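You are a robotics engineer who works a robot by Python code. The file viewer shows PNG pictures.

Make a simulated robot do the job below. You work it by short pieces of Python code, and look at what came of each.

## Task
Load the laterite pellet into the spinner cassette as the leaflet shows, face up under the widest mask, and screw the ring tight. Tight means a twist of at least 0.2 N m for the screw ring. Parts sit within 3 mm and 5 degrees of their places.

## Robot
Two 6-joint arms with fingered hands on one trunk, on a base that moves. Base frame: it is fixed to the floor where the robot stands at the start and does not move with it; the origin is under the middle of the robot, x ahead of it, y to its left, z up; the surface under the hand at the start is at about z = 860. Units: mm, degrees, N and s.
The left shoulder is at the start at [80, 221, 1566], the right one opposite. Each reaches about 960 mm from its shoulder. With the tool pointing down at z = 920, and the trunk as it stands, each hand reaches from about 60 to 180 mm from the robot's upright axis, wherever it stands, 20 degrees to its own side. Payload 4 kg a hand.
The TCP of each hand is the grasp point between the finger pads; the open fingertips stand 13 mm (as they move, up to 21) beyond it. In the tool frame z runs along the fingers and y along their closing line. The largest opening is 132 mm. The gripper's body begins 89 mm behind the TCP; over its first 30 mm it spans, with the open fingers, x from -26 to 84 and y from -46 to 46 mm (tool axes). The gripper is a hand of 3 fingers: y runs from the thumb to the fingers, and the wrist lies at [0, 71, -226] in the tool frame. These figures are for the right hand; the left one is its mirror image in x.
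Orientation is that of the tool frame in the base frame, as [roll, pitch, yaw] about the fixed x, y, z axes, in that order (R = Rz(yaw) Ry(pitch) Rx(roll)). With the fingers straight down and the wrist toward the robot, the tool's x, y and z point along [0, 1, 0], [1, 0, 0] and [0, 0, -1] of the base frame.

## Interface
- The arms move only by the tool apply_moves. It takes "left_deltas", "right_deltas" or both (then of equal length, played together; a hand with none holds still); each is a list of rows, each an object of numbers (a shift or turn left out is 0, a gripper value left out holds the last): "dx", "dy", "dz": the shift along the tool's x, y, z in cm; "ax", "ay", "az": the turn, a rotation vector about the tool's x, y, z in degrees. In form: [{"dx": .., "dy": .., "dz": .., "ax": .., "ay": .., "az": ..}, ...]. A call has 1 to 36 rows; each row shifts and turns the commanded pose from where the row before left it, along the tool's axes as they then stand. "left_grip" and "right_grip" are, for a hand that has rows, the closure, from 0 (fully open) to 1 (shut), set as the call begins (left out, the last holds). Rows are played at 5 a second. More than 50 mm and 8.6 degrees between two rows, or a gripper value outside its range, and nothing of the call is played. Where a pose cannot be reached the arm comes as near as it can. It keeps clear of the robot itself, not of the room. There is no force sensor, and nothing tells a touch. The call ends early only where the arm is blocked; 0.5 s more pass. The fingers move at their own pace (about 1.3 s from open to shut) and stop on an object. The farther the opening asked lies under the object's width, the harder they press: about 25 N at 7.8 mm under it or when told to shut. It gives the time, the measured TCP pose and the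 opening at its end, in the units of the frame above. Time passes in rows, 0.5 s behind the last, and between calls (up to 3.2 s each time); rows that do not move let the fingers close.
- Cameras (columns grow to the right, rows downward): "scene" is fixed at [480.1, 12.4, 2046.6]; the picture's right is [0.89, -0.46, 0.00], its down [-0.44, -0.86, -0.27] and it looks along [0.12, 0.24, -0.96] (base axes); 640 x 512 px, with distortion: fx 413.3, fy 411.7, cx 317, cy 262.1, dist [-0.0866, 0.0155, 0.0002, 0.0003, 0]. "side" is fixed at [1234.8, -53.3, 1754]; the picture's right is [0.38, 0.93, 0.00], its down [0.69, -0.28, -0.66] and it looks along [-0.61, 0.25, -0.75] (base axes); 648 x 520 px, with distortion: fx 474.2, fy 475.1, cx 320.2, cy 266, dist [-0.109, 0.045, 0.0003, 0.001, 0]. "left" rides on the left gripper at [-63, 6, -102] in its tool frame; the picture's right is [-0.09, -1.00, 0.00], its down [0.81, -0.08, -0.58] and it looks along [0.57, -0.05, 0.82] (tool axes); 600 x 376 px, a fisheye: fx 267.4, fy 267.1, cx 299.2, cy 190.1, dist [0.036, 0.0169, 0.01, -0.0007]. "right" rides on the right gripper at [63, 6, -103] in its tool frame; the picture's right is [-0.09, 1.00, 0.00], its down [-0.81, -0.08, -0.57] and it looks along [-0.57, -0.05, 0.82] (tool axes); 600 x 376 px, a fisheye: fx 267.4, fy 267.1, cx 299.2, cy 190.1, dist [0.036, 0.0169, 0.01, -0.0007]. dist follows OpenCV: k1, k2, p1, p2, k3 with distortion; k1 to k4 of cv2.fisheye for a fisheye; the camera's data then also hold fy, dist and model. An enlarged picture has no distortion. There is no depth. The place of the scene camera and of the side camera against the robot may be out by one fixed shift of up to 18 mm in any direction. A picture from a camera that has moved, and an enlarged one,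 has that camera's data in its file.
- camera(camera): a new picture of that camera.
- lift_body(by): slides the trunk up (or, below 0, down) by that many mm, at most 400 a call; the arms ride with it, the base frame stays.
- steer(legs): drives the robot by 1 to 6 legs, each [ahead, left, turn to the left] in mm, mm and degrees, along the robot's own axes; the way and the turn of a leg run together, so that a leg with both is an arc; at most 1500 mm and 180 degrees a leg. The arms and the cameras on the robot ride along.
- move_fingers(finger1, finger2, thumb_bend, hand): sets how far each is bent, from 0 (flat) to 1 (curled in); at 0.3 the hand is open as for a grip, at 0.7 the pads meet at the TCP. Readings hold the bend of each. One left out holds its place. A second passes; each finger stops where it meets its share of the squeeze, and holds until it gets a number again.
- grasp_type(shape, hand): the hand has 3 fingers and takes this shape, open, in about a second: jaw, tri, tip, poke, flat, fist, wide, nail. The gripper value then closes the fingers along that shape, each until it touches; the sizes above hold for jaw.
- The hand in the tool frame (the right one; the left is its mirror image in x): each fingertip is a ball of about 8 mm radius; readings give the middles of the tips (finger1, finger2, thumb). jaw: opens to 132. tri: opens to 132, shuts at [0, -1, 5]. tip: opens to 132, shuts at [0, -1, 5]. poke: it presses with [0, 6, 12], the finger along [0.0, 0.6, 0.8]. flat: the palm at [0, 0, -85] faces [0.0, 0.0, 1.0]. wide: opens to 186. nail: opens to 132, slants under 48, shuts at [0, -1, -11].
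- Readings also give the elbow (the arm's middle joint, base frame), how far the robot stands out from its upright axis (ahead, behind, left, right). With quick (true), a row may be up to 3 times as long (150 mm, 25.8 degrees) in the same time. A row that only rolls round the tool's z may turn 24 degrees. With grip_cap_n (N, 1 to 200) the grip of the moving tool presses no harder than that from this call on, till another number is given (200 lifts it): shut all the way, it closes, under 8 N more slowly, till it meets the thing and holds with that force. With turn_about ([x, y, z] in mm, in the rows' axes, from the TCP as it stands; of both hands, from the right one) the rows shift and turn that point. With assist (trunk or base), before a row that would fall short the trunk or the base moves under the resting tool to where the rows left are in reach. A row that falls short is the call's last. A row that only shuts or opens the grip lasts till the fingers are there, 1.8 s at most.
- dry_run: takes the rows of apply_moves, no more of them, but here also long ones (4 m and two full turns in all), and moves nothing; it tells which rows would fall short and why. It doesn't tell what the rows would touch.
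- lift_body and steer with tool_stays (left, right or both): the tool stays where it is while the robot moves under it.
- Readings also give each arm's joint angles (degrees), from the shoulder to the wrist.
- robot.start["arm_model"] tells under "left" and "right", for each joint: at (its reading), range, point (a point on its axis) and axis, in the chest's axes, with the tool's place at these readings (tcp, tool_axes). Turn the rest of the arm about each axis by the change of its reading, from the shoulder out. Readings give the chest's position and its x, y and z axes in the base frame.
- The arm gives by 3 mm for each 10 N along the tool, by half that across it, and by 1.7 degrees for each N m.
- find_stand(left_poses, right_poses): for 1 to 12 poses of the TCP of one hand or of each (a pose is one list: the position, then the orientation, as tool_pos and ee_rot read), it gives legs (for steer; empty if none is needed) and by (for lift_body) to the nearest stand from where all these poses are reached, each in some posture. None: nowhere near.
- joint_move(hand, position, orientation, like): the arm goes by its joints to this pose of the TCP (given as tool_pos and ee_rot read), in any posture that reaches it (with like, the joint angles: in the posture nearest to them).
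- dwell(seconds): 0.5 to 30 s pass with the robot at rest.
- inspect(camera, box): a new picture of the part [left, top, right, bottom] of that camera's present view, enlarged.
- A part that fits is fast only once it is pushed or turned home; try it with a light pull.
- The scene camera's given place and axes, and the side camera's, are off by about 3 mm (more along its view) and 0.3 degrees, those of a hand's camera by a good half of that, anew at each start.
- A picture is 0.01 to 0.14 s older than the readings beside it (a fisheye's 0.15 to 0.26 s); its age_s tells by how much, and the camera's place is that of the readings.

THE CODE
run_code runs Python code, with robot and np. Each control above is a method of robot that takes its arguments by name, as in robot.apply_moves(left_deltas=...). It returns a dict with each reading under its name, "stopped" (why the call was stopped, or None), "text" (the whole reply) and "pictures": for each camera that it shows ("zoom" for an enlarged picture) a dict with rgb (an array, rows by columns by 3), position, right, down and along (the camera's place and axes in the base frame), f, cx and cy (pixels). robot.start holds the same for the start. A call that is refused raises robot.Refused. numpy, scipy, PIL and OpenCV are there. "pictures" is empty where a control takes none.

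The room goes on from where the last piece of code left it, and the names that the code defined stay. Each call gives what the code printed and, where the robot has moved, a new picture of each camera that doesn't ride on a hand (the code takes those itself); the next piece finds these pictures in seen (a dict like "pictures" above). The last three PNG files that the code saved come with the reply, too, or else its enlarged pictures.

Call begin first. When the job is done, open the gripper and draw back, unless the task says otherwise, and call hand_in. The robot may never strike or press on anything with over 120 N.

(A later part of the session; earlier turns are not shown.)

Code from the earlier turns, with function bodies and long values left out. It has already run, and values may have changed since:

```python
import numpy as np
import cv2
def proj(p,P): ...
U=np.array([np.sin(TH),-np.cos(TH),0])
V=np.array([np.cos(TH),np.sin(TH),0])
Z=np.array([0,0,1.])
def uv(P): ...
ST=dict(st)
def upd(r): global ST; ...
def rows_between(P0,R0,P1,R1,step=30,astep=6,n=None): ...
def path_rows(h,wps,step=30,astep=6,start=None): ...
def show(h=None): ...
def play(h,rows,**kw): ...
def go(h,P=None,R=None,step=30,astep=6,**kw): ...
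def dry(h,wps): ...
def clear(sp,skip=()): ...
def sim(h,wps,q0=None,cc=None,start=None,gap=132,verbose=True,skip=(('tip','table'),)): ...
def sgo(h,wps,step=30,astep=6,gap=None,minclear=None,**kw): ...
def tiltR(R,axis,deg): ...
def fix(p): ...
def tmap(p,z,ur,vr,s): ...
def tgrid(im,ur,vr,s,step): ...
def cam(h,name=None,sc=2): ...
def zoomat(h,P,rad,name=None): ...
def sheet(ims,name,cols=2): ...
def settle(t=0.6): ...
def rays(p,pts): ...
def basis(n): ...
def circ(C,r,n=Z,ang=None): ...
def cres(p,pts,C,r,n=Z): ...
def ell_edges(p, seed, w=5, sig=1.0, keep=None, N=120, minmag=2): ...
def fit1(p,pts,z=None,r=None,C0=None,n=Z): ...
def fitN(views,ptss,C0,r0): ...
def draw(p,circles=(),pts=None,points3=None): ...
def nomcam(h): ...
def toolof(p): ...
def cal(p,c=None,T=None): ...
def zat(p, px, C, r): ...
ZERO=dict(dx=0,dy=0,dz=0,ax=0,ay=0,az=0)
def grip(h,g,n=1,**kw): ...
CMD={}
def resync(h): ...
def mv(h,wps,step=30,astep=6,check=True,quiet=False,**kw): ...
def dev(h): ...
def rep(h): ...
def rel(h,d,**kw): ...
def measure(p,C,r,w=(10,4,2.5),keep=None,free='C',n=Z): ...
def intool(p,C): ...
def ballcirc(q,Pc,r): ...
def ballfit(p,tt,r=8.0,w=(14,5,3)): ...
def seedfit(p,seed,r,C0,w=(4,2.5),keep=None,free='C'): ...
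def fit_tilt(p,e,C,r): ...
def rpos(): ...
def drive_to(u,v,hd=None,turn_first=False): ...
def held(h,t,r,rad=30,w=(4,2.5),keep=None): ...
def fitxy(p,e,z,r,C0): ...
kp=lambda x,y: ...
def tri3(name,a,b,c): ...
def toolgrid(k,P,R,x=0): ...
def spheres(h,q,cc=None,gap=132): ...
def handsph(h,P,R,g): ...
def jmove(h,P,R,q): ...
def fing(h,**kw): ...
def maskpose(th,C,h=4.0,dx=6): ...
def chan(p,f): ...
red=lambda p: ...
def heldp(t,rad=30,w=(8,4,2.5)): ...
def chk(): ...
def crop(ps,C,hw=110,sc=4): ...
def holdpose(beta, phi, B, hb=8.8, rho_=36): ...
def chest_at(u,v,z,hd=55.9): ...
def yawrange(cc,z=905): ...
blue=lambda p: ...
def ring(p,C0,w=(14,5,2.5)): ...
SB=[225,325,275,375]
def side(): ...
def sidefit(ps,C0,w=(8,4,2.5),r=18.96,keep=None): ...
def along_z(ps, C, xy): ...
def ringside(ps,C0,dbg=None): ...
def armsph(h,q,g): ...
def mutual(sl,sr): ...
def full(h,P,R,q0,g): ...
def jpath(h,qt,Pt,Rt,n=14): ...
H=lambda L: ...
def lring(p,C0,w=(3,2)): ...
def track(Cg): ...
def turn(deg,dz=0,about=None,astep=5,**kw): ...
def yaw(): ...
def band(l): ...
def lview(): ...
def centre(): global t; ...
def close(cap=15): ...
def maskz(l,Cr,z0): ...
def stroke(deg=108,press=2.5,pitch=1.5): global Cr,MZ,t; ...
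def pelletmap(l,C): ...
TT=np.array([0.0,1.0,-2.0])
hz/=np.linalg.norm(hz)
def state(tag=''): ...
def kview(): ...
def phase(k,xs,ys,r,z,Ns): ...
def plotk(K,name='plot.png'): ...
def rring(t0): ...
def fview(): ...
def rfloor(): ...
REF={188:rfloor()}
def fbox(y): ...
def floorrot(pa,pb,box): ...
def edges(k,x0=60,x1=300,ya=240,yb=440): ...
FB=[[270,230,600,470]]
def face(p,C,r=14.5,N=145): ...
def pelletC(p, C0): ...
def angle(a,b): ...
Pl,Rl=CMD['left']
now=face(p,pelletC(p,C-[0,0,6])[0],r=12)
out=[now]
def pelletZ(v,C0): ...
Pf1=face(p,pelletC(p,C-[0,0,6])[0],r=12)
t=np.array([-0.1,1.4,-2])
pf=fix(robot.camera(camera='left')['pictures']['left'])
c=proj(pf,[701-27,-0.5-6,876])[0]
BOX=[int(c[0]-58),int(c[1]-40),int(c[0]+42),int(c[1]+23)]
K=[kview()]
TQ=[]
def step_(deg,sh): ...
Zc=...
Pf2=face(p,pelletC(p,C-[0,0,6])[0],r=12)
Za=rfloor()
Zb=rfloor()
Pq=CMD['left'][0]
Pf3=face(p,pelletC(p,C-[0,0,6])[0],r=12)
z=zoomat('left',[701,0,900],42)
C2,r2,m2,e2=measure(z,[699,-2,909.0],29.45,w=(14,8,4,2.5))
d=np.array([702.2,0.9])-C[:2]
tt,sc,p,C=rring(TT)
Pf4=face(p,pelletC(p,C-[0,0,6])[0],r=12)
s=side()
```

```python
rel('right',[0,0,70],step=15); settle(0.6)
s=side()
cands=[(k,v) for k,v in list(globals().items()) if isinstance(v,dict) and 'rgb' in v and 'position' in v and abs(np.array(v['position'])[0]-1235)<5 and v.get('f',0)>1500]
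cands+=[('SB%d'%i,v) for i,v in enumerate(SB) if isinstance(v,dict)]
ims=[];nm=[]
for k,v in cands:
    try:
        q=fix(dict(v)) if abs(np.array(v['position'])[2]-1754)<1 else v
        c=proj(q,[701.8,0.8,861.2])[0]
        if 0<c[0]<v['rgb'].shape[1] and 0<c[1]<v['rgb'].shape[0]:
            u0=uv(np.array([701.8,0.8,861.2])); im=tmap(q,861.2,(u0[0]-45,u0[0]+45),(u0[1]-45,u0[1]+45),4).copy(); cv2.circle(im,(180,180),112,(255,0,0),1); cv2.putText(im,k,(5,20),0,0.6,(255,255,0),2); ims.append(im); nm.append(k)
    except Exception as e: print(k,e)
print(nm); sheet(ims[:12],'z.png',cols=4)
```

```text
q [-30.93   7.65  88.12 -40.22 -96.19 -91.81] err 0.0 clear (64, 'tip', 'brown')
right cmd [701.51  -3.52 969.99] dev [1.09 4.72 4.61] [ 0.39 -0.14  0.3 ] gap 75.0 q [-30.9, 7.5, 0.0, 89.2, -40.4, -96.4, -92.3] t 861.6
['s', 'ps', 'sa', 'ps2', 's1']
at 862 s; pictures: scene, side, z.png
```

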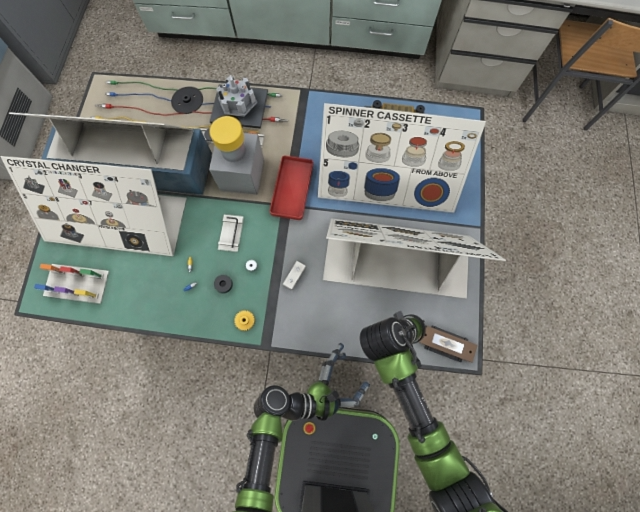

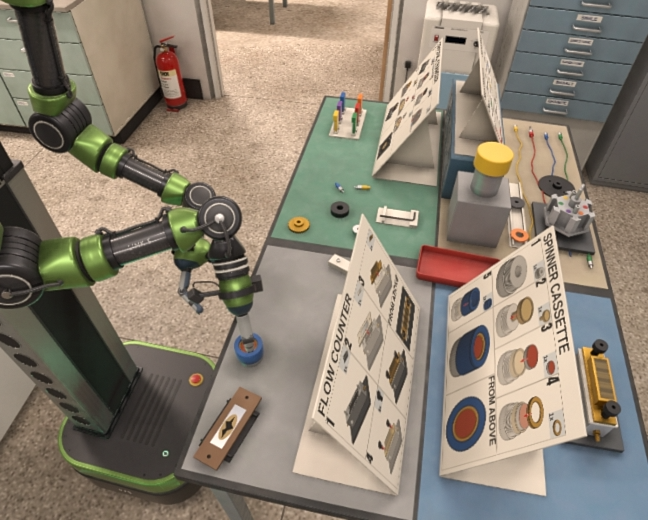

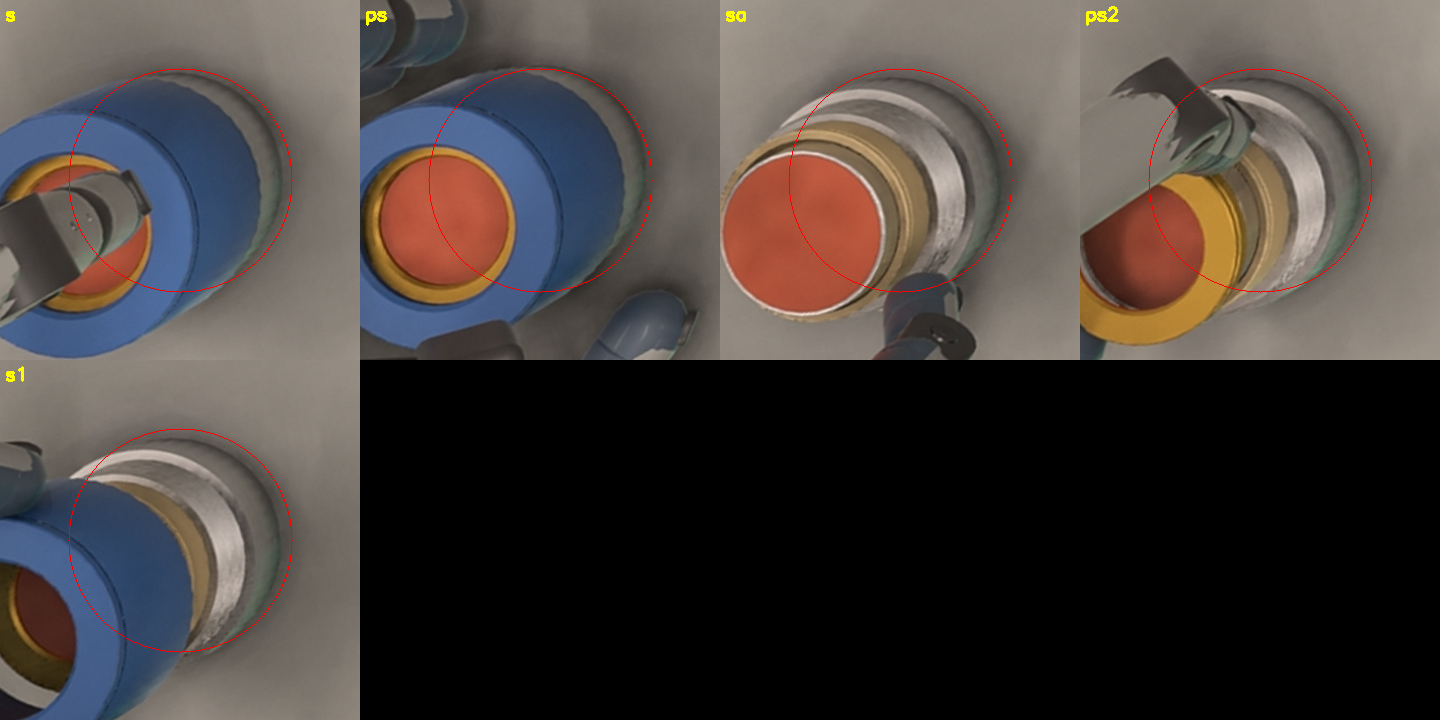

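```python
zr=zoomat('right',[701,0,900],42)
Cx,r,m,e=measure(zr,[701,-0.5,907.5],29.45,w=(12,6,4,2.5)); print('ring',Cx,m,'tilt',fit_tilt(zr,e,Cx,29.45)[1])
Cp,rp=pelletC(zr,Cx-[0,0,6]); print('pellet face',Cp,rp)
Pr,Rr=CMD['right']; Pq,Rq=CMD['left']
wl=[(Pq+[0,0,60]-U*40,Rq),(Pq+[0,0,130]-U*130-V*20,Rq)]
wr=[(Pr+[0,0,60],Rr),(Pr+[0,0,100]+U*110-V*130,tiltR(Rr,Z,25))]
okl,ql=sim('left',wl,start=CMD['left']); okr,qr=sim('right',wr,start=CMD['right'])
print(okl,okr,mutual(full('left',*wl[-1],ql,[74,74,75])[0],full('right',*wr[-1],qr,[74,74,75])[0]))
assert okl and okr
mv('left',wl,step=20); mv('right',wr,step=20)
upd(robot.apply_moves(left_deltas=[ZERO],right_deltas=[ZERO],left_grip=0.0,right_grip=0.0)); settle(2.0)
print(ST['left_finger_gap'],ST['right_finger_gap'],ST['left_tool_pos'],ST['right_tool_pos'])
s=side(); sheet([zr,s],'z.png')
sc_=robot.camera(camera='scene')['pictures']['scene']; sd_=robot.camera(camera='side')['pictures']['side']
sheet([robot.start['pictures']['scene'],sc_,robot.start['pictures']['side'],sd_],'cmp.png')
```

```text
ring [701.46   0.41 906.62] 0.10511726722068104 tilt [ 0.99 -1.35]
pellet face [701.55   0.22 900.62] 15.872164947906734
 q [ 12.42 -22.    96.65  66.14 -92.53 -11.01] err 0.0 clear (87, 'dip', 'table')
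 q [  35.83  -22.14  108.91   62.49 -115.    -10.27] err 19.2 clear (135, 'dip', 'table')
 q [ -30.93    8.37   97.24  -41.35 -103.65  -98.33] err 0.0 clear (106, 'tip', 'flow')
 q [ -22.78  -20.3   132.71  -33.62  -89.54 -127.3 ] err 0.0 clear (123, 'tip', 'flow')
False True (214, 'tip', 'tip')
Traceback (most recent call last):
  File "code143", line 9, in <module>
    assert okl and okr
           ^^^^^^^^^^^
AssertionError
at 862 s; pictures: 1698_zoom.png
```

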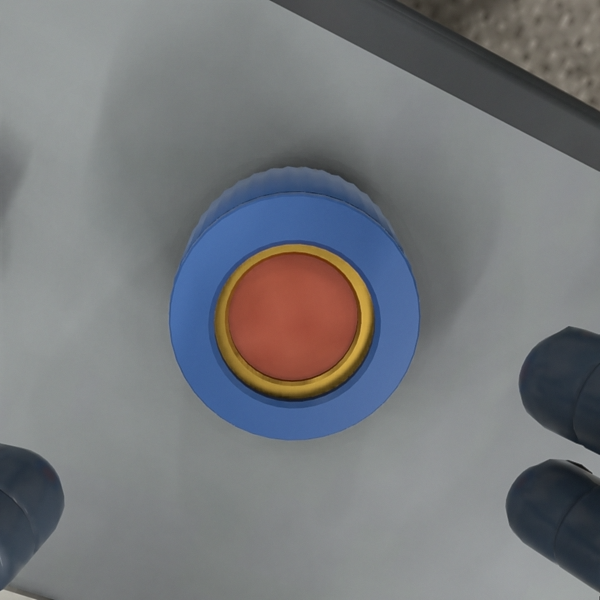

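```python
wl=[(Pq+[0,0,60]-U*40,Rq),(Pq+[0,0,95]-U*65,Rq)]
wr=[(Pr+[0,0,60],Rr),(Pr+[0,0,100]+U*120-V*100,tiltR(Rr,Z,25))]
okl,ql=sim('left',wl,start=CMD['left']); okr,qr=sim('right',wr,start=CMD['right'])
print(okl,okr,mutual(full('left',*wl[-1],ql,[74,74,75])[0],full('right',*wr[-1],qr,[74,74,75])[0]))
assert okl and okr
mv('left',wl,step=20); mv('right',wr,step=20)
upd(robot.apply_moves(left_deltas=[ZERO],right_deltas=[ZERO],left_grip=0.0,right_grip=0.0)); settle(2.0)
print(ST['left_finger_gap'],ST['right_finger_gap'],ST['left_tool_pos'],ST['right_tool_pos'])
s=side(); sheet([zr,s],'z.png')
sc_=robot.camera(camera='scene')['pictures']['scene']; sd_=robot.camera(camera='side')['pictures']['side']
sheet([robot.start['pictures']['scene'],sc_,robot.start['pictures']['side'],sd_],'cmp.png')
```

```text
q [ 12.42 -22.    96.65  66.14 -92.53 -11.01] err 0.0 clear (87, 'dip', 'table')
 q [  18.77  -22.74  103.31   65.1  -100.62   -8.18] err 0.0 clear (152, 'dip', 'table')
 q [ -30.93    8.37   97.24  -41.35 -103.65  -98.33] err 0.0 clear (106, 'tip', 'flow')
 q [ -18.22  -16.19  129.6   -31.76  -88.11 -131.38] err 0.0 clear (118, 'tip', 'flow')
True True (167, 'tip', 'tip')
 q [ 12.42 -22.    96.65  66.14 -92.53 -11.01] err 0.0 clear (87, 'dip', 'table')
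 q [  18.77  -22.74  103.31   65.1  -100.62   -8.18] err 0.0 clear (152, 'dip', 'table')
left cmd [ 516.43   10.11 1019.18] dev [ 0.47 -2.41  0.22] [ 0.17 -0.01  0.13] gap 107.0 q [18.2, -23.7, 0.0, 104.2, 65.1, -99.8, -8.3] t 864.1
 q [ -30.93    8.38   97.22  -41.35 -103.65  -98.33] err 0.0 clear (109, 'tknuck', 'flow')
 q [ -18.22  -16.17  129.59  -31.77  -88.12 -131.38] err 0.0 clear (122, 'tknuck', 'flow')
right cmd [ 744.81 -153.61 1069.99] dev [2.49 4.41 4.31] [0.38 0.13 0.2 ] gap 75.0 q [-17.6, -15.9, 0.0, 130.3, -31.2, -88.3, -132.3] t 867.2
131.0 131.0 [517.6, 7.0, 1019.3] [747.3, -149.1, 1074.2]
at 870 s; pictures: scene, side, z.png, cmp.png
```

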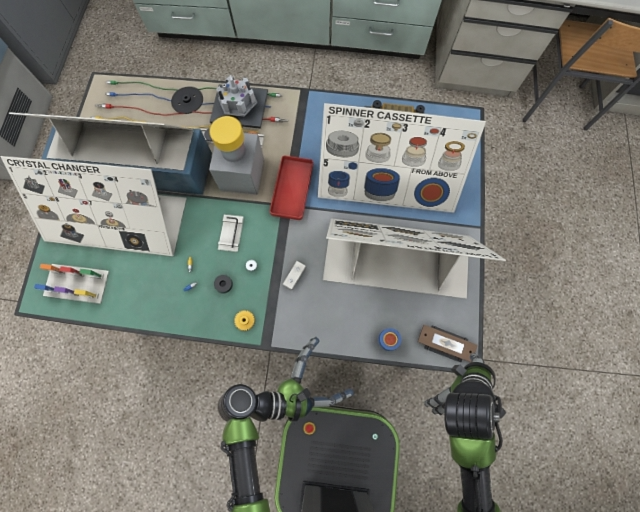

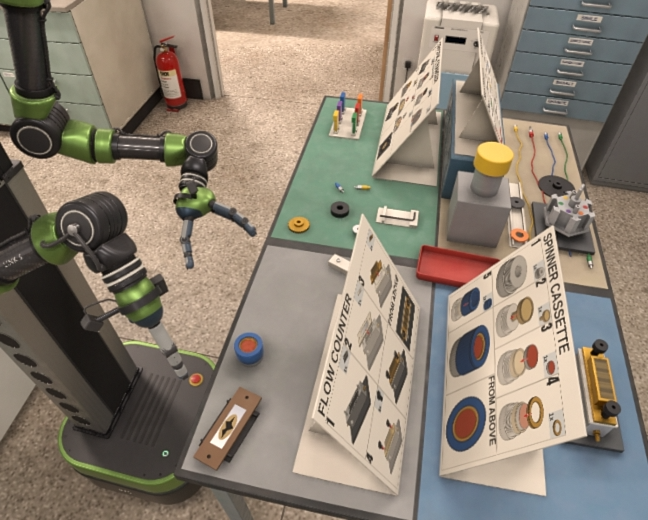

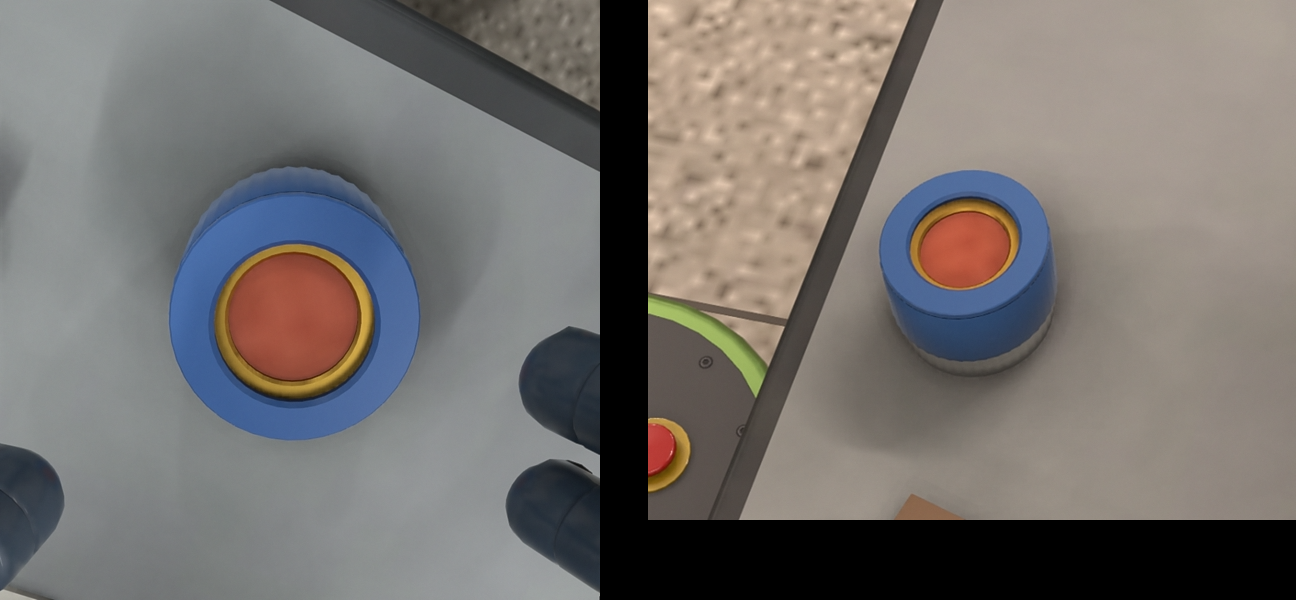

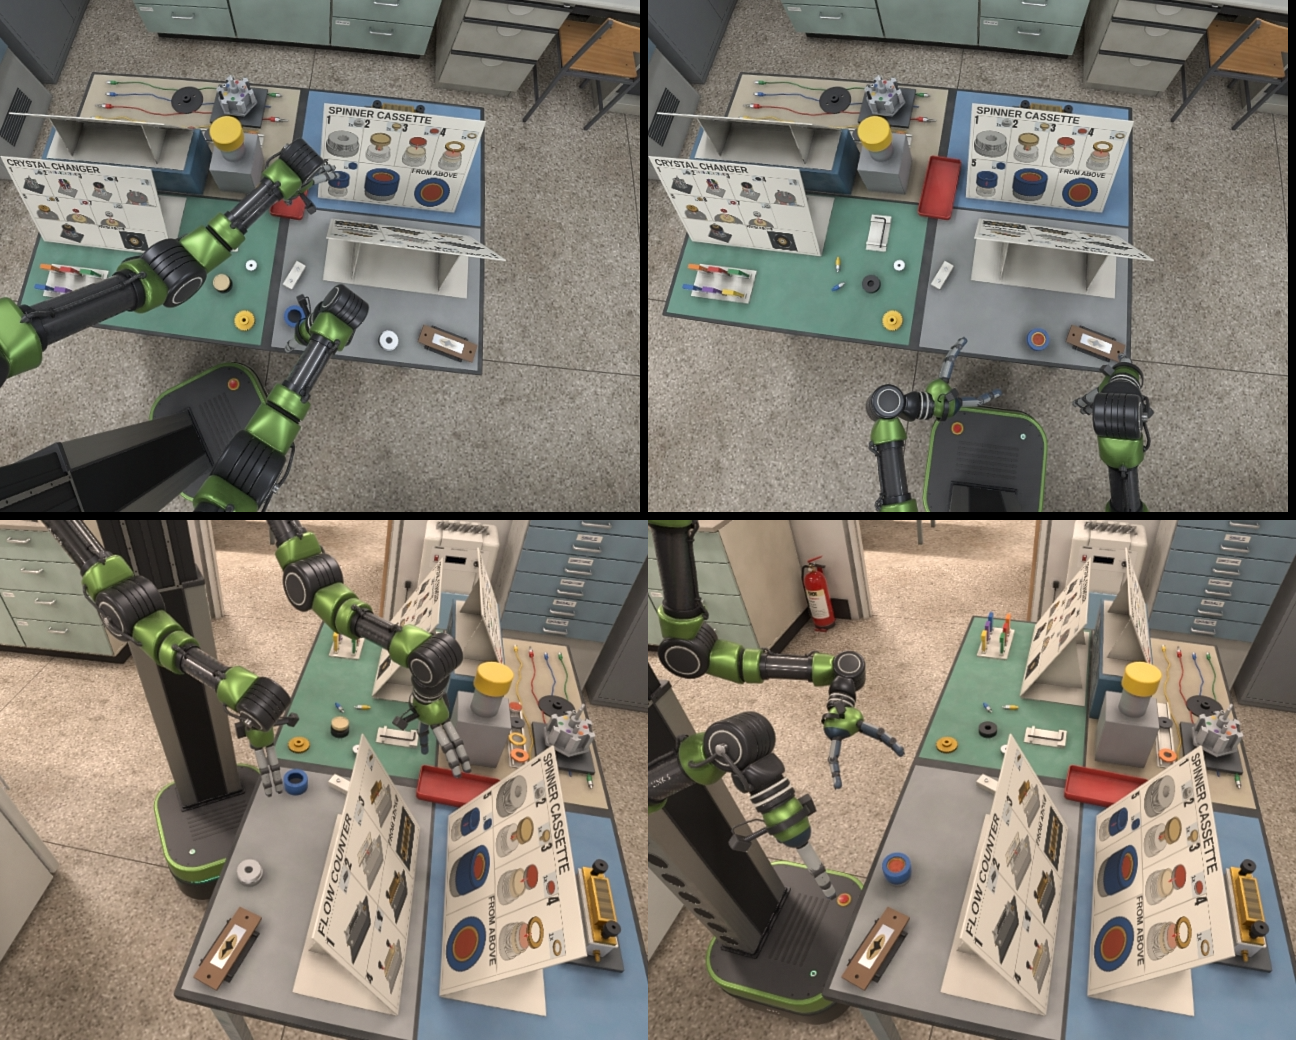

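Request:
hand_in()

```text
Handed in.
```

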